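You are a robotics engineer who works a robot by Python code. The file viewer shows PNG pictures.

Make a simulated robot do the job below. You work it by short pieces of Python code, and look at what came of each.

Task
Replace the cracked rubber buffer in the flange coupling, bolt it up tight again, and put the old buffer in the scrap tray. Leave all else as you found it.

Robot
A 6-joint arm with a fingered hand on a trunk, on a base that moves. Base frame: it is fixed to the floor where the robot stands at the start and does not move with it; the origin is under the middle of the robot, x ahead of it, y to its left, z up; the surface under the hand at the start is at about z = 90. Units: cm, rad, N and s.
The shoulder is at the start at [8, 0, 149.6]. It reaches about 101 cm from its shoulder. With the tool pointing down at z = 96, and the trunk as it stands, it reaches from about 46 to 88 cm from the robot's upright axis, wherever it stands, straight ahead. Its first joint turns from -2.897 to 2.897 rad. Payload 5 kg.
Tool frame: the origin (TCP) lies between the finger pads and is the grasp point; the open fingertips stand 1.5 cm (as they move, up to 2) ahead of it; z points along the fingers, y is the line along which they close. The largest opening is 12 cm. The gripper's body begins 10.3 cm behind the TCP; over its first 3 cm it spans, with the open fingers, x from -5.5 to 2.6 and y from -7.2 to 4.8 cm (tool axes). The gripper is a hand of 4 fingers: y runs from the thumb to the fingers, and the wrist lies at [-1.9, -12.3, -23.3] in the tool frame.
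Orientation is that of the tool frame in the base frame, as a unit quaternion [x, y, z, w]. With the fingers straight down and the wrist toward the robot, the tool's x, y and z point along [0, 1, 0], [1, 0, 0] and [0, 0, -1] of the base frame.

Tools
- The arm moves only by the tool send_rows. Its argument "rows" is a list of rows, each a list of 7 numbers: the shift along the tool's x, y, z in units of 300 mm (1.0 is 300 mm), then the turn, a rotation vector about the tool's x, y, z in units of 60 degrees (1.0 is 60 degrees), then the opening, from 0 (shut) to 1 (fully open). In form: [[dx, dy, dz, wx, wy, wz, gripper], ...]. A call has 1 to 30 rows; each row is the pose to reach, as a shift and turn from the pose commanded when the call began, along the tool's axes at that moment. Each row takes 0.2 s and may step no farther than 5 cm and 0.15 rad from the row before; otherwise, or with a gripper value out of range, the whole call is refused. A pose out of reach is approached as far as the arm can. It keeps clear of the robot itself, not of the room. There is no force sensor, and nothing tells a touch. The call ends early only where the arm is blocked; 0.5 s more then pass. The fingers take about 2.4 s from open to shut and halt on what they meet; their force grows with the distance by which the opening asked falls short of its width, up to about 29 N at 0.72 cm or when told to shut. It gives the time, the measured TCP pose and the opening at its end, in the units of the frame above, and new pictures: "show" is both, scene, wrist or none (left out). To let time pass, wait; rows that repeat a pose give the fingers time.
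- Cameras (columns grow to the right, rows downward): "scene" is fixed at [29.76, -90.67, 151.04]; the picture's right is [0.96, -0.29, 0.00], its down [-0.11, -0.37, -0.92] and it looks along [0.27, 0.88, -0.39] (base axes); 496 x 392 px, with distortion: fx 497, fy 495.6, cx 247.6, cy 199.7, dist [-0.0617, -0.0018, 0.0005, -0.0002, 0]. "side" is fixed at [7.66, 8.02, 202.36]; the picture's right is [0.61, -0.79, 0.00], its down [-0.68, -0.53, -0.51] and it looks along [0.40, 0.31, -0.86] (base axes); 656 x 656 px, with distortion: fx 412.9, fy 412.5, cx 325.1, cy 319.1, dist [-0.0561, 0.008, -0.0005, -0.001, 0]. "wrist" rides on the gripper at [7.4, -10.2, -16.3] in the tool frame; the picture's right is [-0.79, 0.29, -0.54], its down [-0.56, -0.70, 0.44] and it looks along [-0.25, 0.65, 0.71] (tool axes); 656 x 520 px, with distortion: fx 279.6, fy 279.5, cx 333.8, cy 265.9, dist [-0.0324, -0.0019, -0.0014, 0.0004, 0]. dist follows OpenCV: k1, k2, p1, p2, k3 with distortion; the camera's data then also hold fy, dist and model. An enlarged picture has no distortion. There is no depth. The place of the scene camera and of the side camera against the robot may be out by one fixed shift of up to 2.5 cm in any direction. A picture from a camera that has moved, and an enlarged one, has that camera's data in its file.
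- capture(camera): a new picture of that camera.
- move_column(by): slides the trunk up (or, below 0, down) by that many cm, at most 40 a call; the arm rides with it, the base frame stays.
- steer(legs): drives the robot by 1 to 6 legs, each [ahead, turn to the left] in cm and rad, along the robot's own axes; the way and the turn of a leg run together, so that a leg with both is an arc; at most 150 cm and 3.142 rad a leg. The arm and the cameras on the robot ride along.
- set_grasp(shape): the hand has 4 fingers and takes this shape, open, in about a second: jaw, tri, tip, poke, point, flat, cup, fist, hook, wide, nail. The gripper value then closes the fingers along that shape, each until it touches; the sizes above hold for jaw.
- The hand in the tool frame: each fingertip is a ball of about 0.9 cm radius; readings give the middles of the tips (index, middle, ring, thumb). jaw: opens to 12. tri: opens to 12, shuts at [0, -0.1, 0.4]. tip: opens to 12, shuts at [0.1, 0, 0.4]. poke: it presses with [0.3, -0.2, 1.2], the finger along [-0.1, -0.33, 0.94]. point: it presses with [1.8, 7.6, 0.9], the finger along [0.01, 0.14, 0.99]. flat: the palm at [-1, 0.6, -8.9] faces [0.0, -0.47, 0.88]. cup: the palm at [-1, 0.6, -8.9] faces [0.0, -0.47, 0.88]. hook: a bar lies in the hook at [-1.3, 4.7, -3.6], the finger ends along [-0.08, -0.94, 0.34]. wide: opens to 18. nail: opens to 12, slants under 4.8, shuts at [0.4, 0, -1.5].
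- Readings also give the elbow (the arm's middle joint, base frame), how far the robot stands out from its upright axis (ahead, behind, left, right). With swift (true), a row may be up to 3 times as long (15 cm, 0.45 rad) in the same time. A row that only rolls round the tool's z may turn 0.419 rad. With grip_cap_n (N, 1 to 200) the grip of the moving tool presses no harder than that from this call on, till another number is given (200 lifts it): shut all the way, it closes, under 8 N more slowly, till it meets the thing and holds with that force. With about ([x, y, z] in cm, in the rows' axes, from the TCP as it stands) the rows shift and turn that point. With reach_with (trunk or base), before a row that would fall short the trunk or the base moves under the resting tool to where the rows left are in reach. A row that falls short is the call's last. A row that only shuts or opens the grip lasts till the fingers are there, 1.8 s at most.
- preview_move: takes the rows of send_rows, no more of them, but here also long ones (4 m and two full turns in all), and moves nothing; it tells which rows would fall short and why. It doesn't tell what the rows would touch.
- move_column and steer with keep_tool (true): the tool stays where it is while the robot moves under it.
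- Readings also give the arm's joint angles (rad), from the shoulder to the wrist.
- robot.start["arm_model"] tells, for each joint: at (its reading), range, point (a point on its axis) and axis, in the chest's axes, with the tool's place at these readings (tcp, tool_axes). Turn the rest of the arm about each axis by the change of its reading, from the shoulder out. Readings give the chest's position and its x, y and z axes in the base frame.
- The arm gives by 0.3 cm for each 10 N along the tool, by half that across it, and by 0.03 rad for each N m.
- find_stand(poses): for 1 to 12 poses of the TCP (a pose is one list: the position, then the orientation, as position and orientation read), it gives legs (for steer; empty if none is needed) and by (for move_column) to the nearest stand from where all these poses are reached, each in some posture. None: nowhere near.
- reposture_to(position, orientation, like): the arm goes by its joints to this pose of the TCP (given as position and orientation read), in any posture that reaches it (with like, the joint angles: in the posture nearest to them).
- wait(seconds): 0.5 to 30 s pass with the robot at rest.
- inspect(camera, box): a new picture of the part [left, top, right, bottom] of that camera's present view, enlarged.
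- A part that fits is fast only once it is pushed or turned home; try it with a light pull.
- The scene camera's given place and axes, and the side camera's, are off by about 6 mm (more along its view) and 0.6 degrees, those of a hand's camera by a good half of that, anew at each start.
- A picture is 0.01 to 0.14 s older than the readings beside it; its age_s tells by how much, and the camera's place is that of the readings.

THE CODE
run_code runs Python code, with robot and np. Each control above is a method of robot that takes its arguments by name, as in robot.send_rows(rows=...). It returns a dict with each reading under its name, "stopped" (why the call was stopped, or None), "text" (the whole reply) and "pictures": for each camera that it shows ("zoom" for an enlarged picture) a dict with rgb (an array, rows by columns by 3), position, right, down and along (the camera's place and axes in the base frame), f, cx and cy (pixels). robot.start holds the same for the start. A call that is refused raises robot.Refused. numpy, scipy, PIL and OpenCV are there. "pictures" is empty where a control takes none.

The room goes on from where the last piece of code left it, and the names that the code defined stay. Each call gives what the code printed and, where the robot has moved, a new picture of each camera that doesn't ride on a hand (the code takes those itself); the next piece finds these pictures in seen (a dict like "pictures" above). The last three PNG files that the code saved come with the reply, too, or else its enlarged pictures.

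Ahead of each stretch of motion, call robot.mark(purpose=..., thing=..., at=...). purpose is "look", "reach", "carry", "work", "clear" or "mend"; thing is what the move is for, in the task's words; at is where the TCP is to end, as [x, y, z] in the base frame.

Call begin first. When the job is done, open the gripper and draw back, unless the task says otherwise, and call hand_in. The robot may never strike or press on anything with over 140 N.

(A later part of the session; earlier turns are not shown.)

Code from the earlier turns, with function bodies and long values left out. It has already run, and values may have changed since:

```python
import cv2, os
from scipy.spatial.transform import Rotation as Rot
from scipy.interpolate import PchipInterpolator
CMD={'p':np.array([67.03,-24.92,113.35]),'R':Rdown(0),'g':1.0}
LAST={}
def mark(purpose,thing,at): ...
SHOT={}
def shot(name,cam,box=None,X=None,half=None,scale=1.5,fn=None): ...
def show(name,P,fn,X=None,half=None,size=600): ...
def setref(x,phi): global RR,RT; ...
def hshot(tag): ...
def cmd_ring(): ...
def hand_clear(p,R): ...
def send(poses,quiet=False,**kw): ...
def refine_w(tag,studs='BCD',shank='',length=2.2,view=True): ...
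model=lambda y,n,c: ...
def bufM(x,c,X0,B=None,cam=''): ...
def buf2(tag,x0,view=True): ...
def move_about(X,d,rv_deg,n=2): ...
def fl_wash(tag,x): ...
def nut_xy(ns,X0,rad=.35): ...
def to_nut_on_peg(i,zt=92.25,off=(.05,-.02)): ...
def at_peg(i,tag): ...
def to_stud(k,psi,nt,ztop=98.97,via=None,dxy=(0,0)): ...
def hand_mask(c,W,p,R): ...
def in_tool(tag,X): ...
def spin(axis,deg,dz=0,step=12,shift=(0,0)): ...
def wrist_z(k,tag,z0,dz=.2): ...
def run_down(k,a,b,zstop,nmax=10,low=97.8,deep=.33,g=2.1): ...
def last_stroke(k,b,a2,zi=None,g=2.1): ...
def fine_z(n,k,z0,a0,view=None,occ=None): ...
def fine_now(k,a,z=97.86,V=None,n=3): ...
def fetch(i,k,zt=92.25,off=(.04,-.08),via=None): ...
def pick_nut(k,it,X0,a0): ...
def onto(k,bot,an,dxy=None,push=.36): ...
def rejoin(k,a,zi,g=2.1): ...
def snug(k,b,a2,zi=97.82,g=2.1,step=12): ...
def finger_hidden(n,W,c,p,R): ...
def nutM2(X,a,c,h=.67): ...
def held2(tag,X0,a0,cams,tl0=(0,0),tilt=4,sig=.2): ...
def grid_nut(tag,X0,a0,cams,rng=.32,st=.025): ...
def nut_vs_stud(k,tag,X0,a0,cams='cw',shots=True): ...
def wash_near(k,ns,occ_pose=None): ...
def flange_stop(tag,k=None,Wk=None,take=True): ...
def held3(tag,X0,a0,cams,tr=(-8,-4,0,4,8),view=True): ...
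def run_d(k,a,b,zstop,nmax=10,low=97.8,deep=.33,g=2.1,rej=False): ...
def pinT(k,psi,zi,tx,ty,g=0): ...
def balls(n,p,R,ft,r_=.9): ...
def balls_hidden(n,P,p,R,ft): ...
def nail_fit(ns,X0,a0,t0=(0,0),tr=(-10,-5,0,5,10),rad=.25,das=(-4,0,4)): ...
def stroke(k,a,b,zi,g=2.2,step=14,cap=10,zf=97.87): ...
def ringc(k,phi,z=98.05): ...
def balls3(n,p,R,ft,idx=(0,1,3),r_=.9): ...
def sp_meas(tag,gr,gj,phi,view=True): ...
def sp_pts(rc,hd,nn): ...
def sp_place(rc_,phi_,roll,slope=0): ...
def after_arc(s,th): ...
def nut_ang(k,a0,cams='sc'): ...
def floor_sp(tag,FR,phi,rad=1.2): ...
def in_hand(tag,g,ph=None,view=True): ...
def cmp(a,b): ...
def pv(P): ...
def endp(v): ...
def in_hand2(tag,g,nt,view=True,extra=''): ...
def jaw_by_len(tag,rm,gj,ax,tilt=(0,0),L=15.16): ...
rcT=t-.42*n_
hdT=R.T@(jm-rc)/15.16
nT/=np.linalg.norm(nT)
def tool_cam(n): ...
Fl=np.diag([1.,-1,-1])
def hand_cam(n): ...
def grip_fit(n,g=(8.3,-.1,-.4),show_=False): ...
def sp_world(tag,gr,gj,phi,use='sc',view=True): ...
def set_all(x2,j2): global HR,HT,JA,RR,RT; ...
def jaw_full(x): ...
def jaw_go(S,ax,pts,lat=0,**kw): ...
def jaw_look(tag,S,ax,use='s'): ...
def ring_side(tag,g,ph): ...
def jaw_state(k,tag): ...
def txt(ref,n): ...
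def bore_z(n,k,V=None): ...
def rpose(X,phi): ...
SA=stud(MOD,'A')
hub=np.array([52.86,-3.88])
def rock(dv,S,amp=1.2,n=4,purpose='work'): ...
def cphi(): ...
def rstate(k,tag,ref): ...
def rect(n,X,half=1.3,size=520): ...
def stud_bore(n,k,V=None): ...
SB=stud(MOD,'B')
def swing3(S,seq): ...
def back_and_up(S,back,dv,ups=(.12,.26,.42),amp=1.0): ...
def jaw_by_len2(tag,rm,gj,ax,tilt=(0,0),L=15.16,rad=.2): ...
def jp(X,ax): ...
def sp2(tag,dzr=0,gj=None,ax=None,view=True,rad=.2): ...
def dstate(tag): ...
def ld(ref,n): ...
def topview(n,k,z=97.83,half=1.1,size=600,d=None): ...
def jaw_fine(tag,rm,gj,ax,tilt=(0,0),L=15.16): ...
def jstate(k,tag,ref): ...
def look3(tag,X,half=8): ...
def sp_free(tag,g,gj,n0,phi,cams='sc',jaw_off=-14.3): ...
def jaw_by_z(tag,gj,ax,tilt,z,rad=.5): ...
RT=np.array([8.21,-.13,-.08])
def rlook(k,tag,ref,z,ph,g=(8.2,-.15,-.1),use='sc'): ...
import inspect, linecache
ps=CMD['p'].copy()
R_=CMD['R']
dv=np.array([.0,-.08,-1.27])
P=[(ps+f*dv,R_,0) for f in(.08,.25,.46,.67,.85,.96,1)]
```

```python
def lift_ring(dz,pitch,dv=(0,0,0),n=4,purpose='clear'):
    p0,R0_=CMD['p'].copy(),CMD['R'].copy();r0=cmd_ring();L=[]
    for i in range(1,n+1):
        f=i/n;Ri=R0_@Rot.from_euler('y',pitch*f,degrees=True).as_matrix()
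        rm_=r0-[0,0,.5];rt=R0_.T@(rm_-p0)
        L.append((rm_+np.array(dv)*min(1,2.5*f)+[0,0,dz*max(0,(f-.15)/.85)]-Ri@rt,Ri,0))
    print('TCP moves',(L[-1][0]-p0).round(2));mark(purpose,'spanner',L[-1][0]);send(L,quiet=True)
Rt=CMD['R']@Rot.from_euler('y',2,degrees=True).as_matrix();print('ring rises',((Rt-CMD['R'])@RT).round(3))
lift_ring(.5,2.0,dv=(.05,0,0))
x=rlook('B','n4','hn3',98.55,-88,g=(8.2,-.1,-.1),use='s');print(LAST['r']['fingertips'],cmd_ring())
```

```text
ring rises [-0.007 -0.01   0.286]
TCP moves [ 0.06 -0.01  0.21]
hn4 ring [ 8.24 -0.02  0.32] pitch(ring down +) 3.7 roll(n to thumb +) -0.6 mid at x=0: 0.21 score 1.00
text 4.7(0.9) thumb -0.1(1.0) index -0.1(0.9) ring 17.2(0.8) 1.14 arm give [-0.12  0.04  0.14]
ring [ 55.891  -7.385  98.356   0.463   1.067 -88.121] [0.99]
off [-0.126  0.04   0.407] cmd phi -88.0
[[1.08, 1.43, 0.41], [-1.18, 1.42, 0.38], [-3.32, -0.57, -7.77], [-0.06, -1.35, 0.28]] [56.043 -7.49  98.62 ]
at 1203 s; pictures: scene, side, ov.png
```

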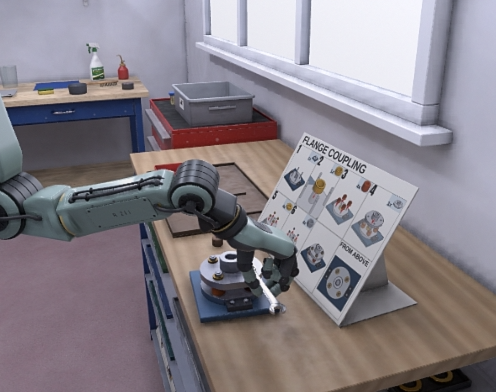

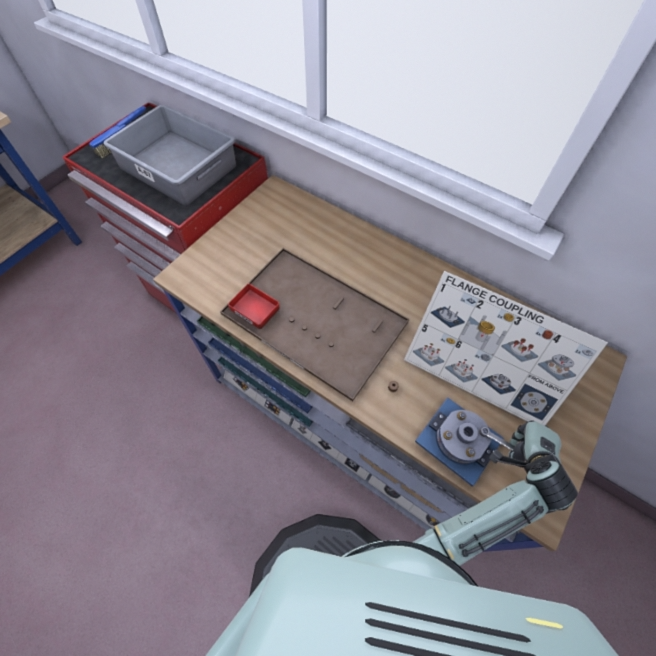

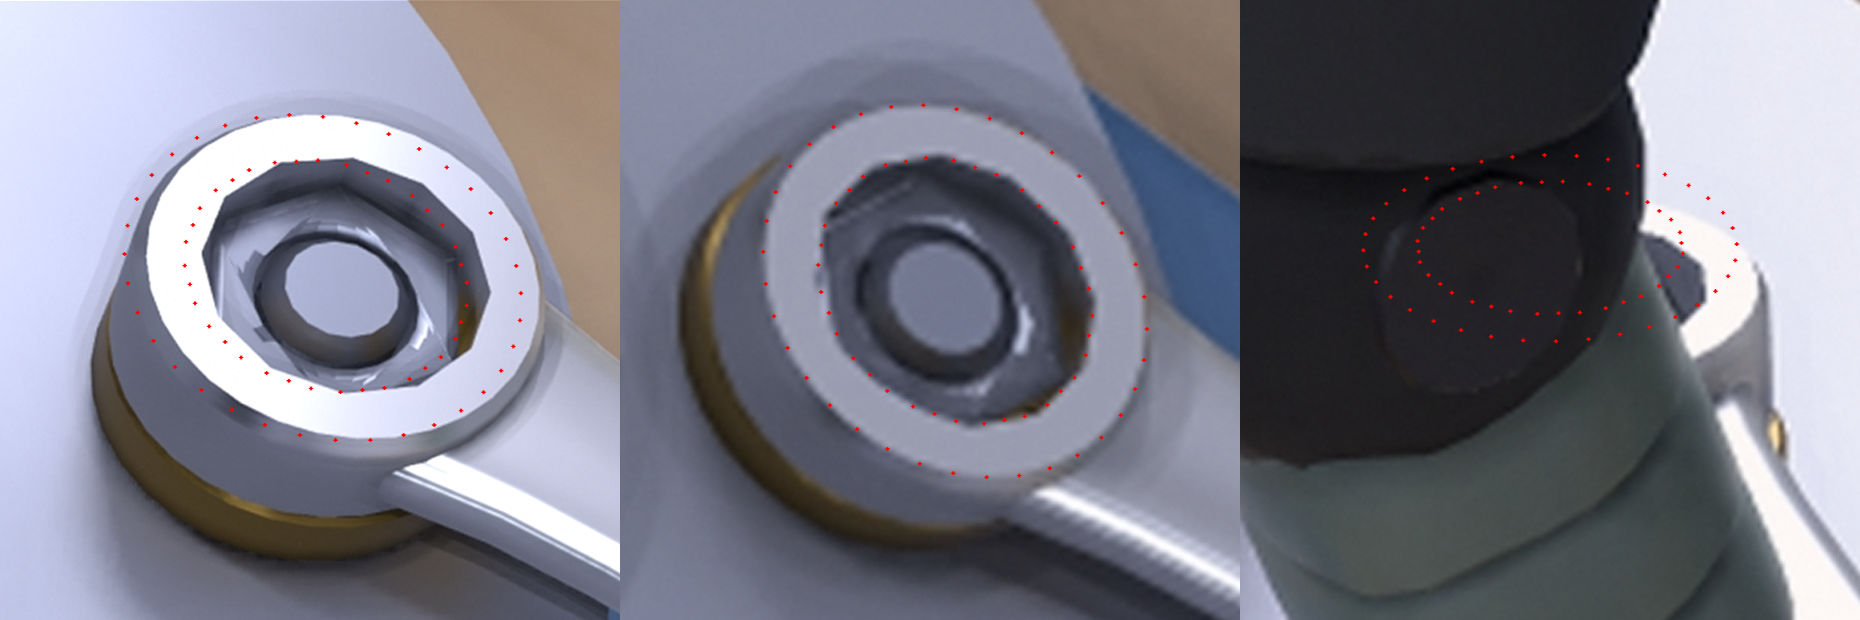

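```python
keys=sorted([k for k in linecache.cache if k.startswith('code')],key=lambda s:int(s[4:]))
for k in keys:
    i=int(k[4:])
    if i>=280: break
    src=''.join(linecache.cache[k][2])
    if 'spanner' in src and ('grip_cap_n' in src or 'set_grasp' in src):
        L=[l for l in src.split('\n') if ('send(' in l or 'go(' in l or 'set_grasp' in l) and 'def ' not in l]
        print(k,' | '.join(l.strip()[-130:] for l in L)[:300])
print([n for n in SHOT if n.startswith('h')])
```

```text
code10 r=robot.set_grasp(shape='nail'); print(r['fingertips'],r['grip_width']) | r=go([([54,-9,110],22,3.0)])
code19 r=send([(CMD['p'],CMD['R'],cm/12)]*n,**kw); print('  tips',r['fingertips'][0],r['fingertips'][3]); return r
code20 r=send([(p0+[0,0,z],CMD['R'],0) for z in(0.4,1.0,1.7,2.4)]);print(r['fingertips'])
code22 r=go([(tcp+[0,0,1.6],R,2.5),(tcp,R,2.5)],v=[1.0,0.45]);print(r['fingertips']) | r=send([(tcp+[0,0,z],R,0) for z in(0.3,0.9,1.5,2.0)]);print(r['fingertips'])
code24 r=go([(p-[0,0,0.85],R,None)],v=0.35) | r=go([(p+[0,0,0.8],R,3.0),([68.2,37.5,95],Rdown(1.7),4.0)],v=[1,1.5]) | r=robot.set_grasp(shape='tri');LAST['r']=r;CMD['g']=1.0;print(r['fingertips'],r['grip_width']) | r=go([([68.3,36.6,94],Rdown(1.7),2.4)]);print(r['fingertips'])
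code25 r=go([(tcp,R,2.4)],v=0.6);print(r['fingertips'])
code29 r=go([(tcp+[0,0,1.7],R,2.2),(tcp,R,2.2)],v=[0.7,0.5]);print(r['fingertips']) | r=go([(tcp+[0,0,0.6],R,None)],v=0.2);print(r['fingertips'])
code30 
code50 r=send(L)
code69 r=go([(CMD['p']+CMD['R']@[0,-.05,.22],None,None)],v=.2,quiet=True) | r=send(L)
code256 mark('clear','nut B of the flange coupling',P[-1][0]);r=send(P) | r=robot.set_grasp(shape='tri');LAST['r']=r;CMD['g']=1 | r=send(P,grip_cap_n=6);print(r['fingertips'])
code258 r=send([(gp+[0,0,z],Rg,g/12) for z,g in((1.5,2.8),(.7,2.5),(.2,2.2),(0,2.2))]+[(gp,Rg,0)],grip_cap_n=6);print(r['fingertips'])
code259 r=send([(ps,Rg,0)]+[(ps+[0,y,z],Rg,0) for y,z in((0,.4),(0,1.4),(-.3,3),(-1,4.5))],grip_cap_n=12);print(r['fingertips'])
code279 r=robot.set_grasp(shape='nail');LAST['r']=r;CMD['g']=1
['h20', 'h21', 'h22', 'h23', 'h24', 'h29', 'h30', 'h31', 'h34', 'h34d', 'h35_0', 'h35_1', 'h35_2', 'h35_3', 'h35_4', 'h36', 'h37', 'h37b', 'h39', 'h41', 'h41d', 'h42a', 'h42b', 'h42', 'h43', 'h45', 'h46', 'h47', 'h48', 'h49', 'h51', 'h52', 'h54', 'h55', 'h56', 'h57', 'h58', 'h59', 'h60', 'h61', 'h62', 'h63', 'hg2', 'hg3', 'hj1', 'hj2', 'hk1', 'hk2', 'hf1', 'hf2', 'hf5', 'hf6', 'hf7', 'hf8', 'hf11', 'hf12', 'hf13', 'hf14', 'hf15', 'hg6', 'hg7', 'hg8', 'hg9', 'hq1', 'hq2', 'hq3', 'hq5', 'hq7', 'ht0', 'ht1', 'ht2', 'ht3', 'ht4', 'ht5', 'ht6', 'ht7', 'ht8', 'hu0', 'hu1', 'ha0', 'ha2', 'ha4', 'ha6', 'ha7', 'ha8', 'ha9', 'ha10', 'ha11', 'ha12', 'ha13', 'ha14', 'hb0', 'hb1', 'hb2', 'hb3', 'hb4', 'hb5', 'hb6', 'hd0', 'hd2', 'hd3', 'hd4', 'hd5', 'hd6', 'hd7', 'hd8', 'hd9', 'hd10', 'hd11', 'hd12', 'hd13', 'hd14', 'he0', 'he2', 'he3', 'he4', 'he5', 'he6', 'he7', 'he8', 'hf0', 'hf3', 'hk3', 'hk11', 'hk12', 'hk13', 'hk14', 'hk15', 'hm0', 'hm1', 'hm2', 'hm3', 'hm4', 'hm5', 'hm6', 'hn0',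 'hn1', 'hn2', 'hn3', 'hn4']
at 1203 s; pictures: none, as the robot has not moved
```

```python
for n in('h20','h24','h29','h30','h31','h36','h41','h42b','h45','h46','h47','h48','h49','h51','h54','h58','h61','h62','h63','hg3','hg7','hg8','hg9'):
    if n in SHOT:
        r=SHOT[n]['r'];f=np.array(r['fingertips']);print(n,f[[0,1,3]][:,1:].round(2).tolist(),r['grip_width'],end=' | ')
        try: grip_fit(n,g=(8.25,-.2,-.2))
        except Exception as e: print(e)
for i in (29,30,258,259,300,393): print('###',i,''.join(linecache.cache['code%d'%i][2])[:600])
```

```text
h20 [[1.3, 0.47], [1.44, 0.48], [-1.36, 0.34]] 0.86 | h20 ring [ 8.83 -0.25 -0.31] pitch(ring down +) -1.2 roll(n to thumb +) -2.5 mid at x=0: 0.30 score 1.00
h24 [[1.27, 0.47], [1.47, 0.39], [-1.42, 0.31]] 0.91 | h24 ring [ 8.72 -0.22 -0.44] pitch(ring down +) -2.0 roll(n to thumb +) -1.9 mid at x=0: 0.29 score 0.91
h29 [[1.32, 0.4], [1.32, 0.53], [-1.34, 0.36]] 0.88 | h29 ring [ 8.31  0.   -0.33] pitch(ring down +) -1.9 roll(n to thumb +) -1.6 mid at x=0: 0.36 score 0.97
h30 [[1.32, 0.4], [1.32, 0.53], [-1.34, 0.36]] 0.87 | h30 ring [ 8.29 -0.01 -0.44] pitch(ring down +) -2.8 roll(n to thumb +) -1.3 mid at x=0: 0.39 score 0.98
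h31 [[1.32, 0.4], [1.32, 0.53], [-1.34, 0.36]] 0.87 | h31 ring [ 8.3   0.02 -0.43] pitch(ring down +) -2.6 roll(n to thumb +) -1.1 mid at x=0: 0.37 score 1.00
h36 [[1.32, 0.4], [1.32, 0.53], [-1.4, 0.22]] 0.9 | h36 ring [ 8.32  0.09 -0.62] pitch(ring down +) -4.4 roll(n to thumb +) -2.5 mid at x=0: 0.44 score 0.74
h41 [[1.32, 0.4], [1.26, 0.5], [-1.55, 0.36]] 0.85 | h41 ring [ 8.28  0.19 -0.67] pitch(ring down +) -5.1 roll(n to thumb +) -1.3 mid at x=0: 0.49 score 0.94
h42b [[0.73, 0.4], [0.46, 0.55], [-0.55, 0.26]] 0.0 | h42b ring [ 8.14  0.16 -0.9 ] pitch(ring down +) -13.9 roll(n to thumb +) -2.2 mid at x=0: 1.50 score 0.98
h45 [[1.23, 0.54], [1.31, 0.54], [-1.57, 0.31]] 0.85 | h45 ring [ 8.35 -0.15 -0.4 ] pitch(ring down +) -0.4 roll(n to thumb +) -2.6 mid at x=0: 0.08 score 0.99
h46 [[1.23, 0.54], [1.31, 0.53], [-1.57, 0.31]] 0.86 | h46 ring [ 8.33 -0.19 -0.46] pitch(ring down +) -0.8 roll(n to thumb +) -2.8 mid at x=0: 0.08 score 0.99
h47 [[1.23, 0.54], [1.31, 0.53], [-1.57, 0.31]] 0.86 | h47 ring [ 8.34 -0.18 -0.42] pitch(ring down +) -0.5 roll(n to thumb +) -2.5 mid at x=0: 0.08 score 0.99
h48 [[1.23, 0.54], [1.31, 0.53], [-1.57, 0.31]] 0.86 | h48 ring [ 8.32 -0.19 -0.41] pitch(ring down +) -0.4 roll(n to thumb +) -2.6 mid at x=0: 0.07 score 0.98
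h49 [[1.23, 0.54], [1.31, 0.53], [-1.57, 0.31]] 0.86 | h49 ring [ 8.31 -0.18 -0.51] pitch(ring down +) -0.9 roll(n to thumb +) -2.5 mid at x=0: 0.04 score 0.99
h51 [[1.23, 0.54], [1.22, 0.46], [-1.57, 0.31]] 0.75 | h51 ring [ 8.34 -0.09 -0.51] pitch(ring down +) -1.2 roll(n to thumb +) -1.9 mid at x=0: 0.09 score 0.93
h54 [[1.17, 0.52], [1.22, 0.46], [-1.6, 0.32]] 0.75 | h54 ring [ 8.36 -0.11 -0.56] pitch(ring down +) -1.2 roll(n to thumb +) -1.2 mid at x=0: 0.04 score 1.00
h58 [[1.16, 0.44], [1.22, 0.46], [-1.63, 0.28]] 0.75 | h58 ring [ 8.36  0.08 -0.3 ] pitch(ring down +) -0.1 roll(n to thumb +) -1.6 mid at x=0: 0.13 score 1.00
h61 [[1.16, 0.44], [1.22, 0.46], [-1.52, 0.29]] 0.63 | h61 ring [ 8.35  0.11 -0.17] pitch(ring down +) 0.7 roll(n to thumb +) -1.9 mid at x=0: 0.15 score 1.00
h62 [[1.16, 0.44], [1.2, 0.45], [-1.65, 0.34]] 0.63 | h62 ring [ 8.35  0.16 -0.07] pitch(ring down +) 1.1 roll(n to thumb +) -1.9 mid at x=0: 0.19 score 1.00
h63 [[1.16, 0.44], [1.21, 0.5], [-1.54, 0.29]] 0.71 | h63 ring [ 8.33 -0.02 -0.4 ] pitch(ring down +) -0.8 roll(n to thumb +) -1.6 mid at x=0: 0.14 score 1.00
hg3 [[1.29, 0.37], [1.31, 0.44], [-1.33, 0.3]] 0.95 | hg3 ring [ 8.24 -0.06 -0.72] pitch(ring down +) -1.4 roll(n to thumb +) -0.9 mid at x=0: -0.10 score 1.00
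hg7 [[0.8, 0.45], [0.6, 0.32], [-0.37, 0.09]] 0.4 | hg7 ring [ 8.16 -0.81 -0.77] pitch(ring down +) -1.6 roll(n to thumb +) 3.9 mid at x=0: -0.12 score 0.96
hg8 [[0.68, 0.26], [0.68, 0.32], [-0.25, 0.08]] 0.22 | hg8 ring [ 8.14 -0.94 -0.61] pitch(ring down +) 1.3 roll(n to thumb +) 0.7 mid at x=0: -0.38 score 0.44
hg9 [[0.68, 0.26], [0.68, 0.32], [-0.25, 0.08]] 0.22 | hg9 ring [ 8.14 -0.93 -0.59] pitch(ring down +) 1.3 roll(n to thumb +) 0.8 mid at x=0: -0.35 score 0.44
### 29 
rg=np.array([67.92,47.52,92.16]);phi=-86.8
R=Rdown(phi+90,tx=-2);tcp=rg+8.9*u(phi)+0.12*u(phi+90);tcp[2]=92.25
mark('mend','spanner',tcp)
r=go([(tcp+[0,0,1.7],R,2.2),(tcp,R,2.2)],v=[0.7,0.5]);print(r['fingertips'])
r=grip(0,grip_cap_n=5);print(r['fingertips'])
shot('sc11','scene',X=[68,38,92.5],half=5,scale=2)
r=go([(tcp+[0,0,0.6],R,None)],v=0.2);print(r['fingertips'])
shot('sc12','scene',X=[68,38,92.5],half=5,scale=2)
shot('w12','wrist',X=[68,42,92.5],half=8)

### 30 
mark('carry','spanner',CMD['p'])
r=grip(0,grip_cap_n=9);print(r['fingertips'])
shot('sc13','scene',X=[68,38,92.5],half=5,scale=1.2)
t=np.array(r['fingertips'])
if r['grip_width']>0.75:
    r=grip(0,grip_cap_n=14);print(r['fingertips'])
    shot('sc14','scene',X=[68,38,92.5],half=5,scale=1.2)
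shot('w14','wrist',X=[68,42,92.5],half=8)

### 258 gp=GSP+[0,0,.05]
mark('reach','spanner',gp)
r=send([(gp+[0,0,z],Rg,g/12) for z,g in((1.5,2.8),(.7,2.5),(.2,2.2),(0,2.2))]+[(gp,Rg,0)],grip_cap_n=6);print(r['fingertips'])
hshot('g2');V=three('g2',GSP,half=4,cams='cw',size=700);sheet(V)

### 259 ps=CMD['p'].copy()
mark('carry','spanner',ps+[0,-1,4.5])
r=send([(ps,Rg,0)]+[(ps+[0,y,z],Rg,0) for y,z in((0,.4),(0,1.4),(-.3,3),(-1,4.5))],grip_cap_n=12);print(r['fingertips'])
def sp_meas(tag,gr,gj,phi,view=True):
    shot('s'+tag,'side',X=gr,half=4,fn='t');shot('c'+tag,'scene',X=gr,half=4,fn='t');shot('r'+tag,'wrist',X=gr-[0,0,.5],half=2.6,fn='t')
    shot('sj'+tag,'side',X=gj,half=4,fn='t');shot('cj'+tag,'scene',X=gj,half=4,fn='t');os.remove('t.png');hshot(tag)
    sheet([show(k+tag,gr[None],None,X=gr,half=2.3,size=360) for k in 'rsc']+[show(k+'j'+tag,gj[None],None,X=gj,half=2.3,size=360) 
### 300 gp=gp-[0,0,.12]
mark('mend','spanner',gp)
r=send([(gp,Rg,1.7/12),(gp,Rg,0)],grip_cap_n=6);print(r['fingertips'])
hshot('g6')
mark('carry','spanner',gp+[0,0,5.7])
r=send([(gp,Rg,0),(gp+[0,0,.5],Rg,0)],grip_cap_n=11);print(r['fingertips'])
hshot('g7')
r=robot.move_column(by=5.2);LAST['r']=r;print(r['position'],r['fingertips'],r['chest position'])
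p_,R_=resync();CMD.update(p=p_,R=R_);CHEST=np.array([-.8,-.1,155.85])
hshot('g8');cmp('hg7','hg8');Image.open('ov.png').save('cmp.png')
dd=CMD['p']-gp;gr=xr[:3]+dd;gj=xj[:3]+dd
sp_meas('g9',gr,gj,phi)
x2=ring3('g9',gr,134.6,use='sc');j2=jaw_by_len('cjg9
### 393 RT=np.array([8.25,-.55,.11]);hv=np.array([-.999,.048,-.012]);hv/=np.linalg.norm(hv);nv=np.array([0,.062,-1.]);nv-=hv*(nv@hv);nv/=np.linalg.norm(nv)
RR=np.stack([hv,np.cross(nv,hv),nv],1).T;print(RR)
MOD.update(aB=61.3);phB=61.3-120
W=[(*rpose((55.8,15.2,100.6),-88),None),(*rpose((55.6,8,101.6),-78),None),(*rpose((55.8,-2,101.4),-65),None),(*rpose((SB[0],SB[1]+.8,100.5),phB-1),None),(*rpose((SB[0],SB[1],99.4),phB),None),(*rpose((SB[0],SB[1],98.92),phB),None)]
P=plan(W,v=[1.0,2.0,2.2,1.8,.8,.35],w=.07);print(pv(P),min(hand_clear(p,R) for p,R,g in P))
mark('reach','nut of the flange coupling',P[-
at 1203 s; pictures: none, as the robot has not moved
```

```python
c3=SHOT['hn3']['cmd'];p3=c3['p']+[.05,0,-.02];R3=c3['R']
pm=(CMD['p']+p3)/2;Rm=Rot.from_rotvec(Rot.from_matrix(R3@CMD['R'].T).as_rotvec()*.5).as_matrix()@CMD['R']
mark('mend','spanner',p3)
send([(pm,Rm,0),(p3,R3,0)],quiet=True)
hshot('n5');xg=grip_fit('hn5',g=(8.2,-.1,-.1));print(LAST['r']['fingertips'])
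t=Fl@xg[:3];mid=t[2]+.42-np.radians(xg[3])*t[0]
assert .08<mid<.28 and abs(xg[3])<2
r=send([(p3,R3,0)]*2,grip_cap_n=12,quiet=True)
x=rlook('B','n6','hn5',98.1,-88,g=(8.2,-.1,-.1),use='s');print(LAST['r']['fingertips'],cmd_ring());cmp('hn5','hn6')
```

```text
hn5 ring [ 8.24 -0.04 -0.03] pitch(ring down +) 1.4 roll(n to thumb +) -1.5 mid at x=0: 0.19 score 1.00
[[1.08, 1.43, 0.41], [-1.11, 1.54, 0.42], [-3.32, -0.57, -7.77], [-0.06, -1.35, 0.28]]
hn6 ring [ 8.21 -0.06 -0.14] pitch(ring down +) 0.6 roll(n to thumb +) -1.1 mid at x=0: 0.19 score 1.00
text -1.2(1.0) thumb -1.7(1.0) index 2.1(0.9) ring -4.1(0.9) 1.0 arm give [ 0.04  0.03 -0.04]
ring [ 56.039  -7.449  98.014   0.707  -0.04  -87.911] [0.99]
off [ 0.021 -0.024  0.066] cmd phi -88.1
[[1.07, 1.34, 0.48], [-1.1, 1.43, 0.39], [-3.32, -0.57, -7.77], [-0.06, -1.35, 0.28]] [56.042 -7.473 98.1  ]
at 1204 s; pictures: scene, side, ov.png
```

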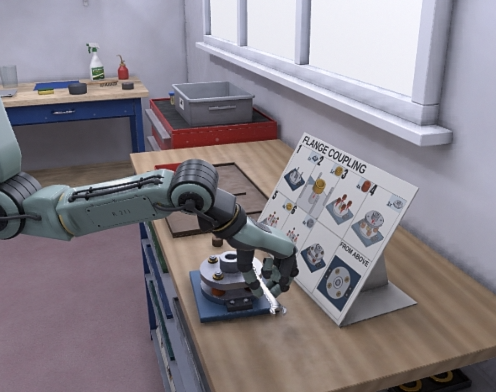

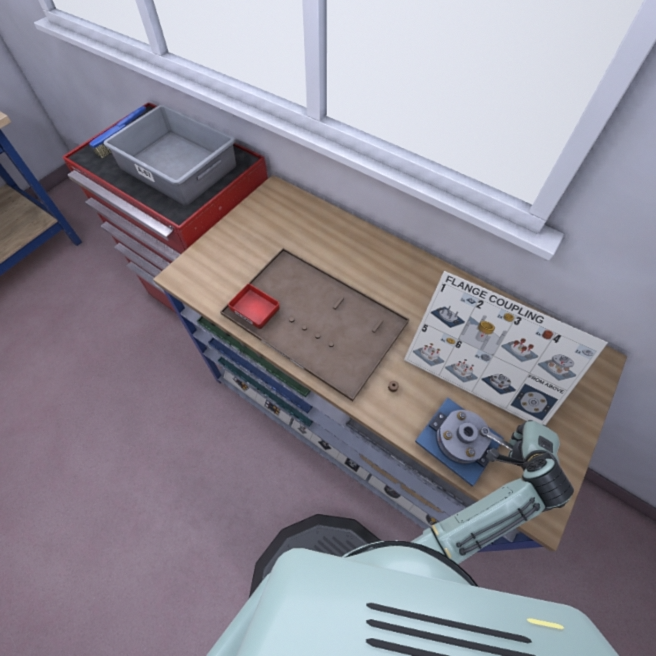

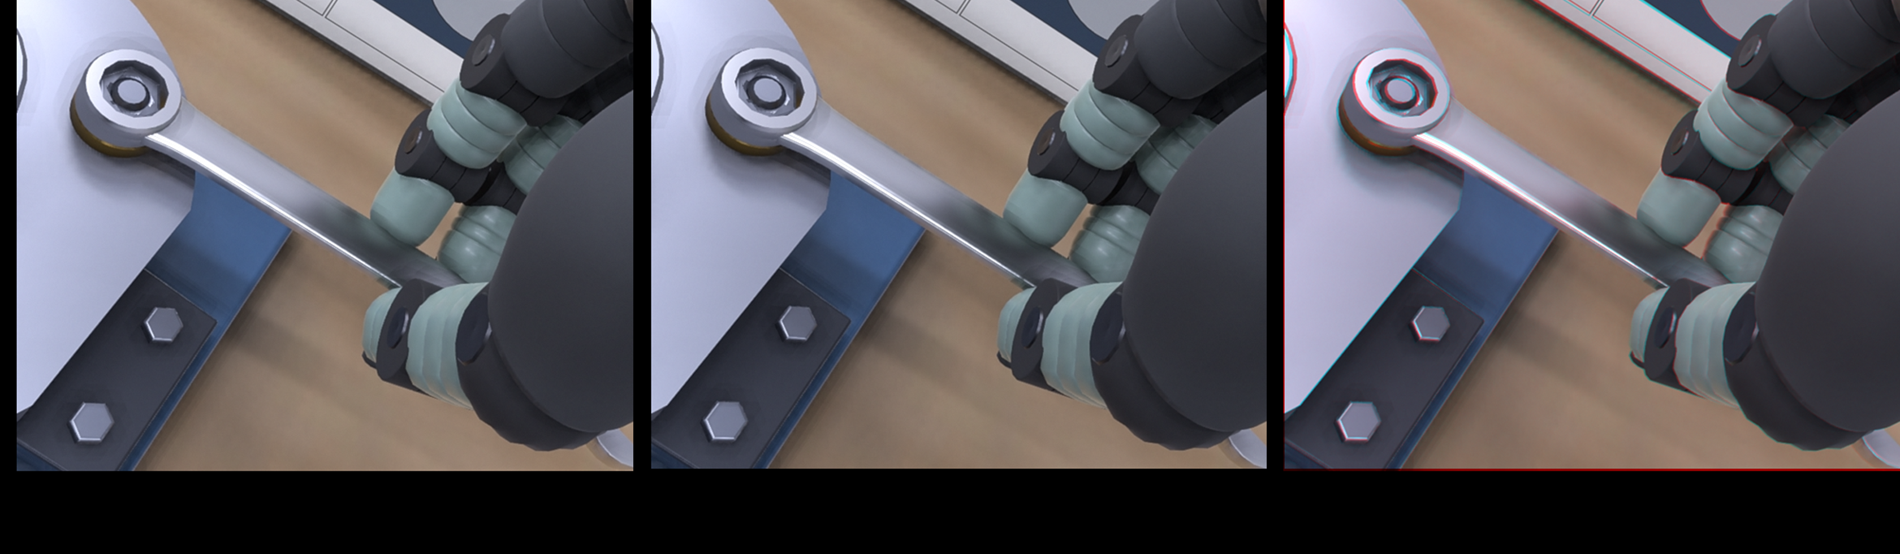

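```python
AXR=np.r_[SB[:2],98.1]
rock([0,.01,.45],AXR,amp=1.0,n=4,purpose='clear')
x=rlook('B','n7','hn6',98.5,-88,g=(8.2,-.1,-.1),use='sc');print(LAST['r']['fingertips'],cmd_ring())
```

```text
hn7 ring [ 8.22 -0.03  0.25] pitch(ring down +) 3.1 roll(n to thumb +) -1.2 mid at x=0: 0.22 score 1.00
text 3.7(0.9) thumb -3.1(0.9) index 0.5(0.9) ring 14.7(0.8) 0.94 arm give [-0.18  0.08 -0.07]
ring [ 56.008  -7.399  98.125   0.557   2.435 -88.183] [0.98, 0.27]
off [-0.009  0.026  0.176] cmd phi -88.1
[[1.07, 1.34, 0.48], [-1.1, 1.43, 0.39], [-3.32, -0.57, -7.77], [-0.06, -1.35, 0.28]] [56.042 -7.463 98.55 ]
at 1205 s; pictures: scene, side, ov.png
```

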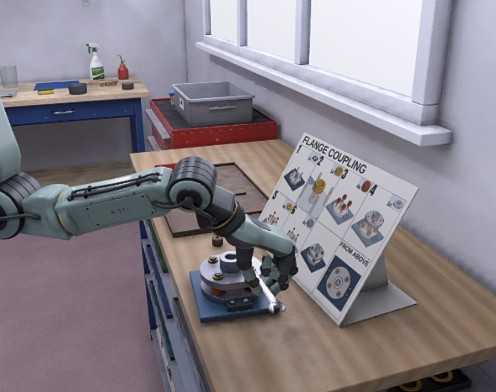

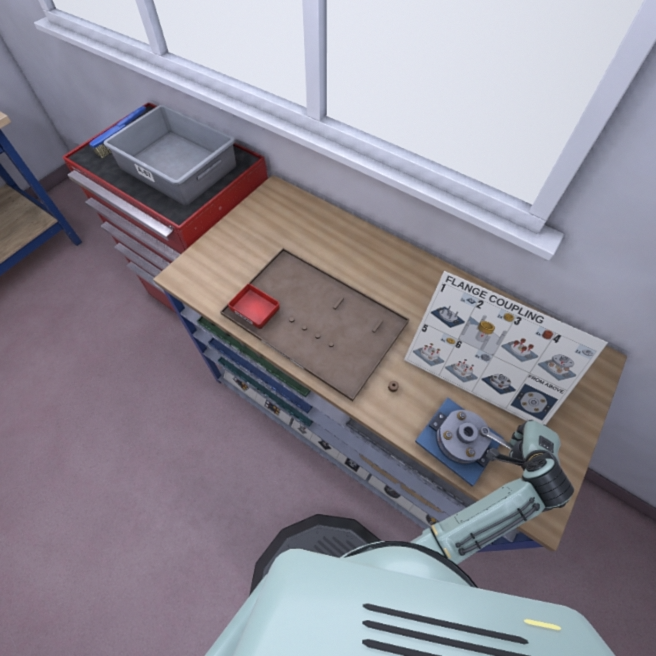

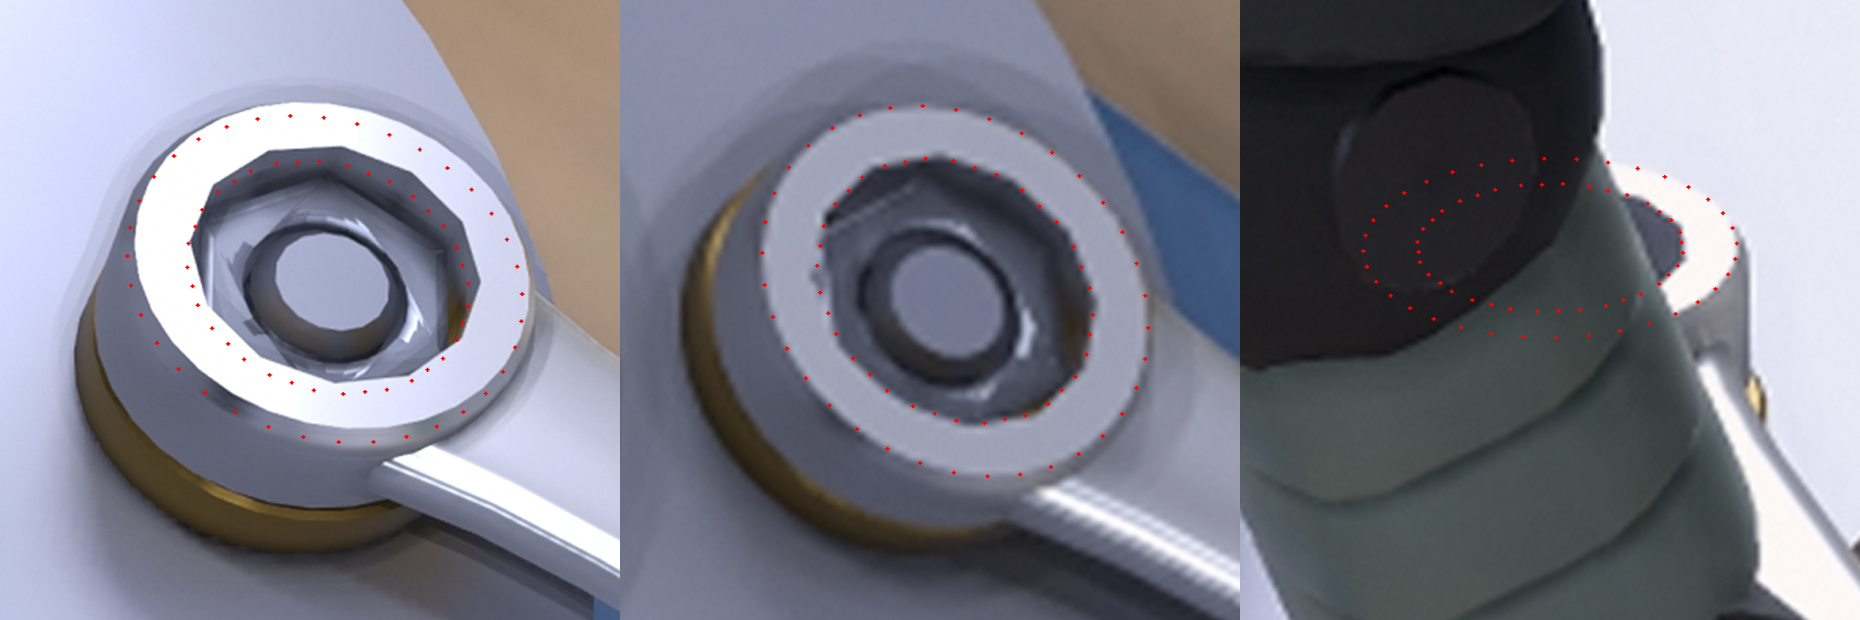

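```python
print(Fl)
shot('wr2','wrist',X=np.r_[SB[:2],97.9],half=1.6,fn='wr',scale=1.5)
shot('sr2','side',X=np.r_[SB[:2],97.9],half=3,fn='t',scale=1.5);os.remove('t.png')
show('sr2',np.r_[SB[:2],90][None],'sr.png',X=np.r_[SB[:2],97.9],half=1.3,size=900);
```

```text
[[ 1.  0.  0.]
 [ 0. -1.  0.]
 [ 0.  0. -1.]]
at 1205 s; pictures: wr.png, sr.png
```

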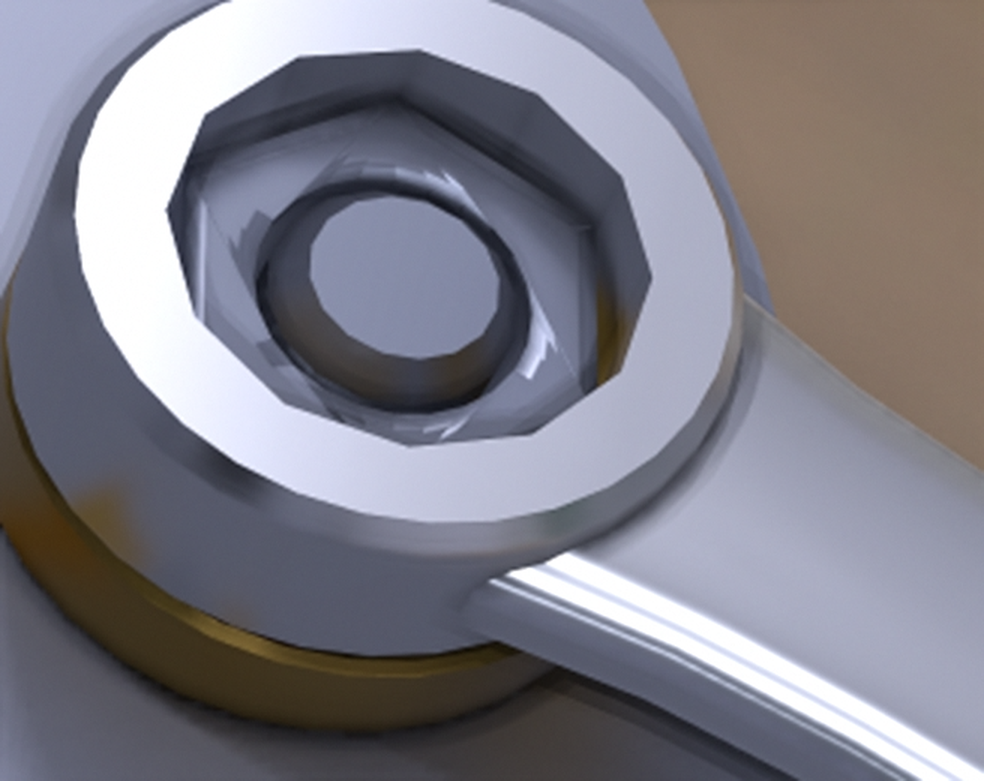

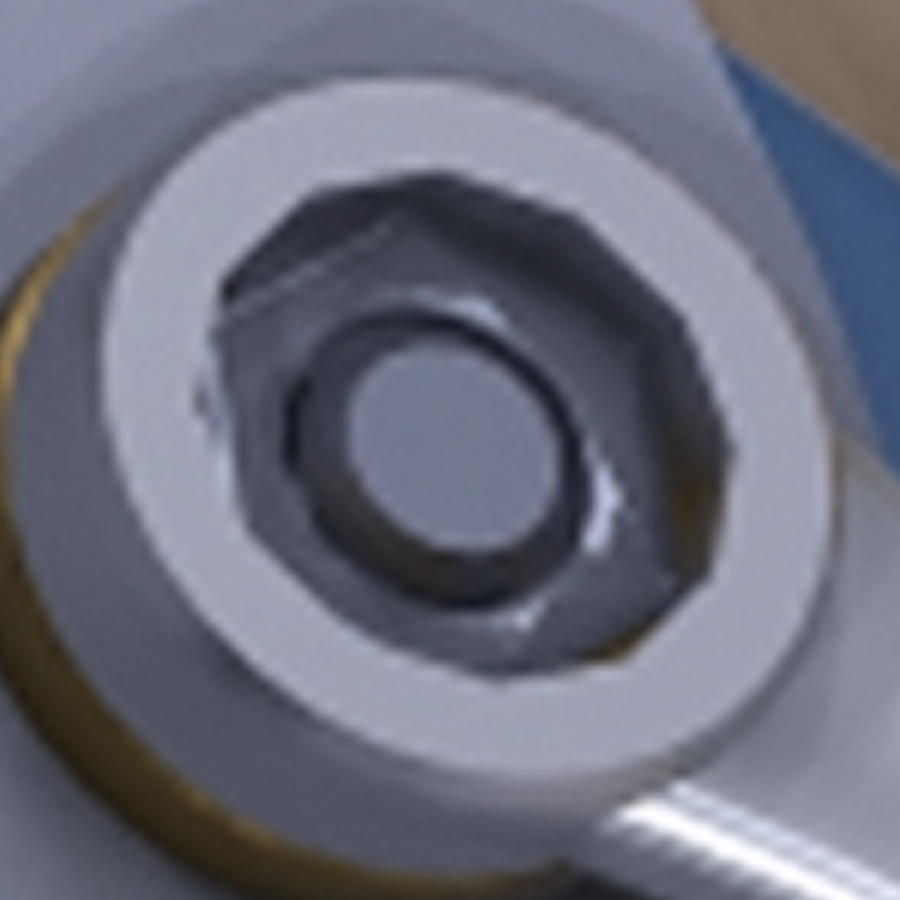

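```python
def wiggle_off(S,dz,pitch,amp=1.6,axd=.07,n=6,dv=(0,0,0)):
    p0,R0_=CMD['p'].copy(),CMD['R'].copy();r0=cmd_ring()-[0,0,.5];rt=R0_.T@(r0-p0);ex=R0_[:,0]*[1,1,0];L=[]
    for i in range(1,n+1):
        f=i/n;a=0 if i==n else amp*(-1)**i;d=0 if i==n else axd*[1,1,-1,-1,1,1,-1,-1][i-1]*(1 if i%2 else .6)
        Ri=Rot.from_euler('z',a,degrees=True).as_matrix()@R0_@Rot.from_euler('y',pitch*f,degrees=True).as_matrix()
        L.append((r0+np.array(dv)*f+d*ex+[0,0,dz*f]-Ri@rt,Ri,0))
    mark('clear','spanner',L[-1][0]);send(L,quiet=True)
wiggle_off(AXR,.25,1.2)
x=rlook('B','n8','hn6',98.6,-88,g=(8.2,-.1,0.1),use='sc');print(LAST['r']['fingertips'],cmd_ring())
```

```text
hn8 ring [ 8.26 -0.08  0.1 ] pitch(ring down +) 2.1 roll(n to thumb +) -1.0 mid at x=0: 0.23 score 1.00
text 3.7(1.0) thumb -4.4(0.9) index 0.7(0.9) ring 12.0(0.7) 0.91 arm give [ 0.03  0.07 -0.14]
ring [ 56.013  -7.429  98.465   0.17    0.348 -88.071] [1.0, 0.24]
off [-0.004 -0.005  0.517] cmd phi -88.0
[[1.07, 1.34, 0.48], [-1.06, 1.53, 0.38], [-3.32, -0.57, -7.77], [0.02, -1.43, 0.39]] [56.043 -7.474 98.8  ]
at 1207 s; pictures: scene, side, ov.png
```

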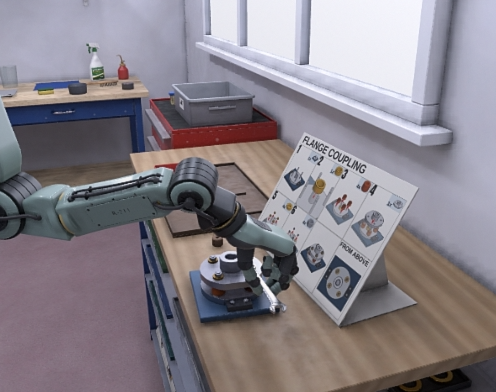

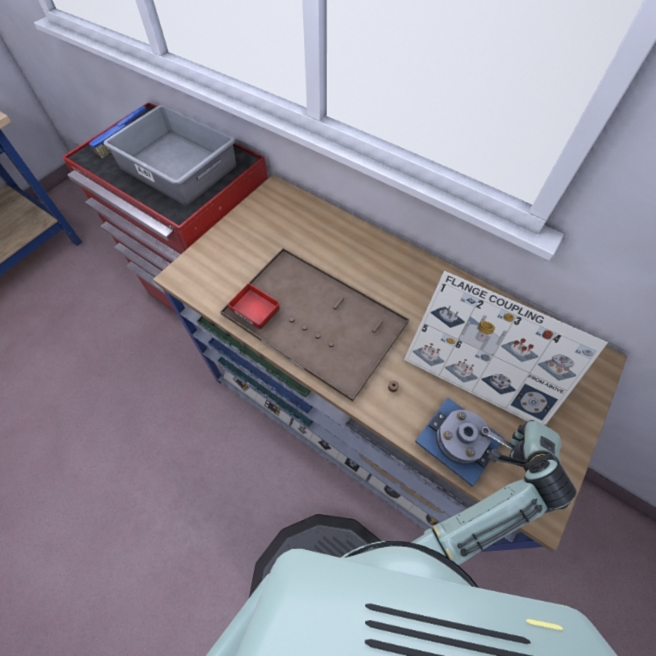

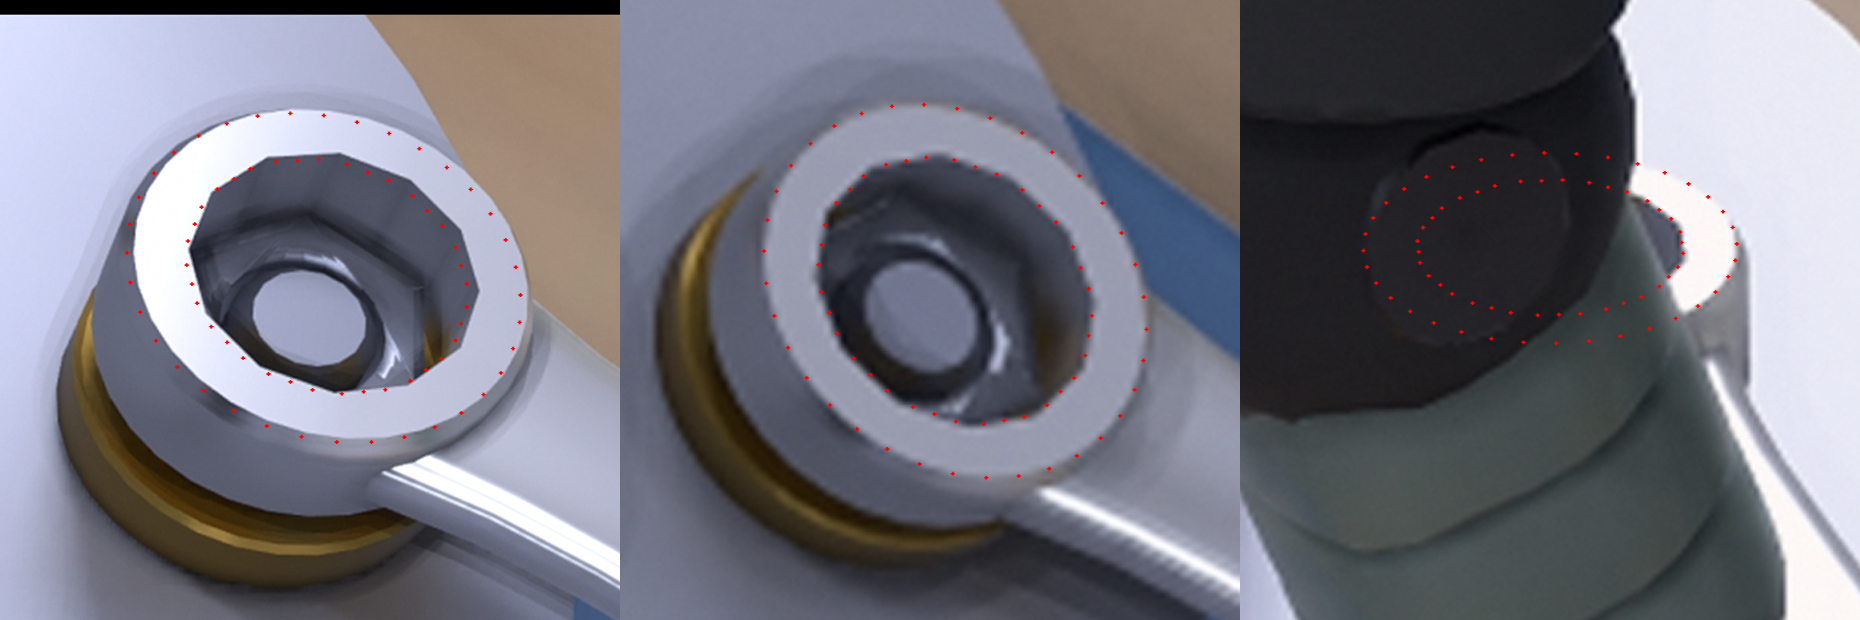

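```python
wiggle_off(AXR,.55,.6,n=6,dv=(0,.025,0))
x=rlook('B','n9','hn6',99.1,-88,g=(8.22,-.1,0.1),use='sc');print(LAST['r']['fingertips'],cmd_ring())
```

```text
hn9 ring [ 8.24 -0.02  0.12] pitch(ring down +) 2.2 roll(n to thumb +) -0.9 mid at x=0: 0.22 score 0.99
text 2.6(1.0) thumb -4.3(0.9) index 0.6(0.9) ring 8.0(0.6) 0.91 arm give [ 0.05 -0.11 -0.06]
ring [ 56.146  -7.479  99.017  -0.082  -0.474 -88.289] [0.99, 0.29]
off [ 0.129 -0.055  1.068] cmd phi -88.0
[[1.07, 1.34, 0.48], [-1.06, 1.53, 0.38], [-3.32, -0.57, -7.77], [0.02, -1.43, 0.39]] [56.043 -7.454 99.35 ]
at 1209 s; pictures: scene, side, ov.png
```

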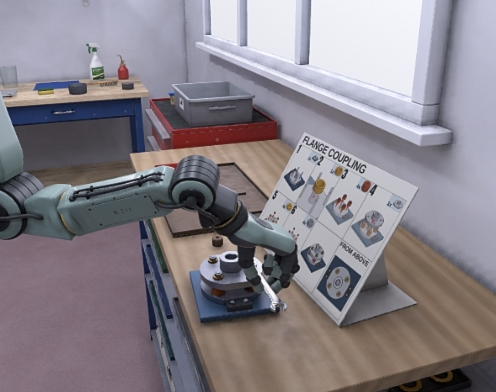

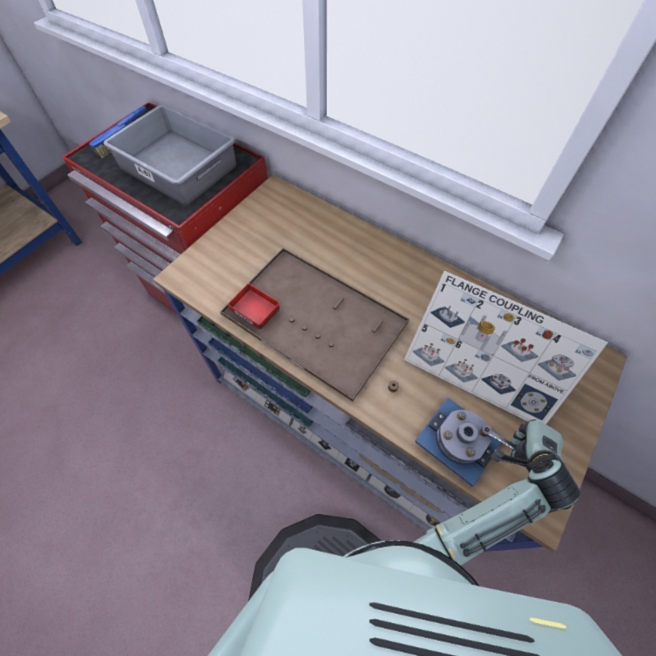

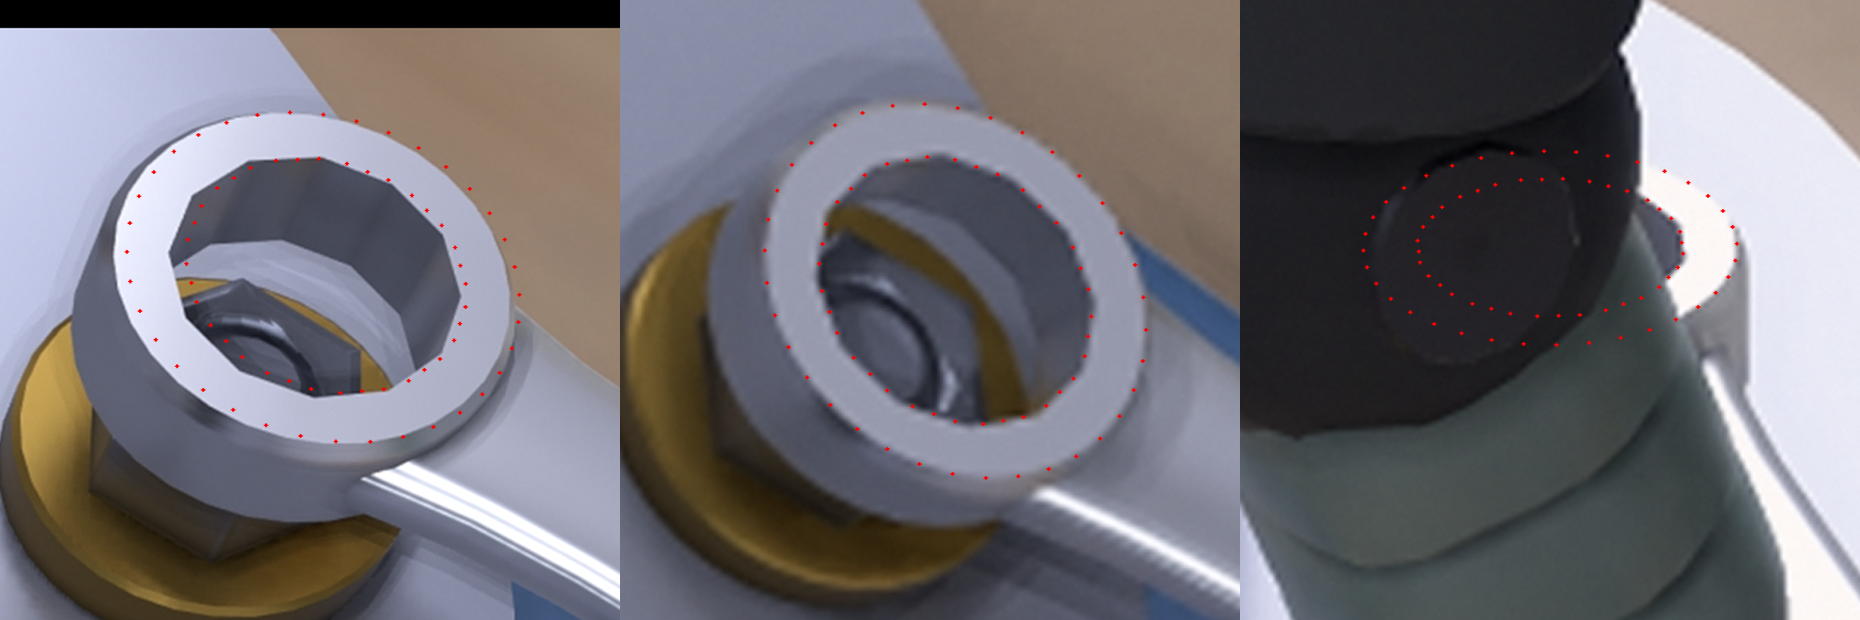

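```python
setref(x,x[5]);print(RT)
aA,v=nut_ang('A',57.7,cams='sc');aB2,v2=nut_ang('C',42.5,cams='s');phA=aA-120
assert abs(aA-57.7)<3
r0=cmd_ring();R0j=CMD['R'].copy();pe,Re=rpose((SA[0],SA[1],98.9),phA);rv=Rot.from_matrix(Re@R0j.T).as_rotvec()
f=PchipInterpolator([0,.12,.5,.86,1],[r0,[55.8,-7.7,99.45],[52.7,-8.3,99.75],[SA[0]+.25,SA[1]-.1,99.35],[SA[0],SA[1],98.9]]);L=[]
for s in np.linspace(0,1,13)[1:]:
    e=s*s*(3-2*s)*.6+.4*s;Ri=Rot.from_rotvec(rv*min(1,e/.86)).as_matrix()@R0j;L.append((f(e)-Ri@RT,Ri,0))
print(r0,pv(L),[hand_clear(p_,R_) for p_,R_,_ in L[::3]],[round(np.linalg.norm((p_+R_@RT-hub)[:2]),1) for p_,R_,_ in L])
mark('reach','nut of the flange coupling',L[-1][0]);send(L,quiet=True)
x=rlook('A','p0','hn9',98.9,phA,g=(8.24,-.05,.1))
```

```text
[ 8.146 -0.022  0.198]
A angle 59.1 [-0.007  0.002  0.007] [0.85, 0.73]
C angle 45.4 [-0.007 -0.002 -0.003] [0.89]
Traceback (most recent call last):
  File "code443", line 8, in <module>
    print(r0,pv(L),[hand_clear(p_,R_) for p_,R_,_ in L[::3]],[round(np.linalg.norm((p_+R_@RT-hub)[:2]),1) for p_,R_,_ in L])
                                                                                    ~~~~~~~~^~~~
ValueError: operands could not be broadcast together with shapes (3,) (2,)
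at 1209 s; pictures: scene, side, 3516_zoom.png, 3518_zoom.png, 3520_zoom.png
```

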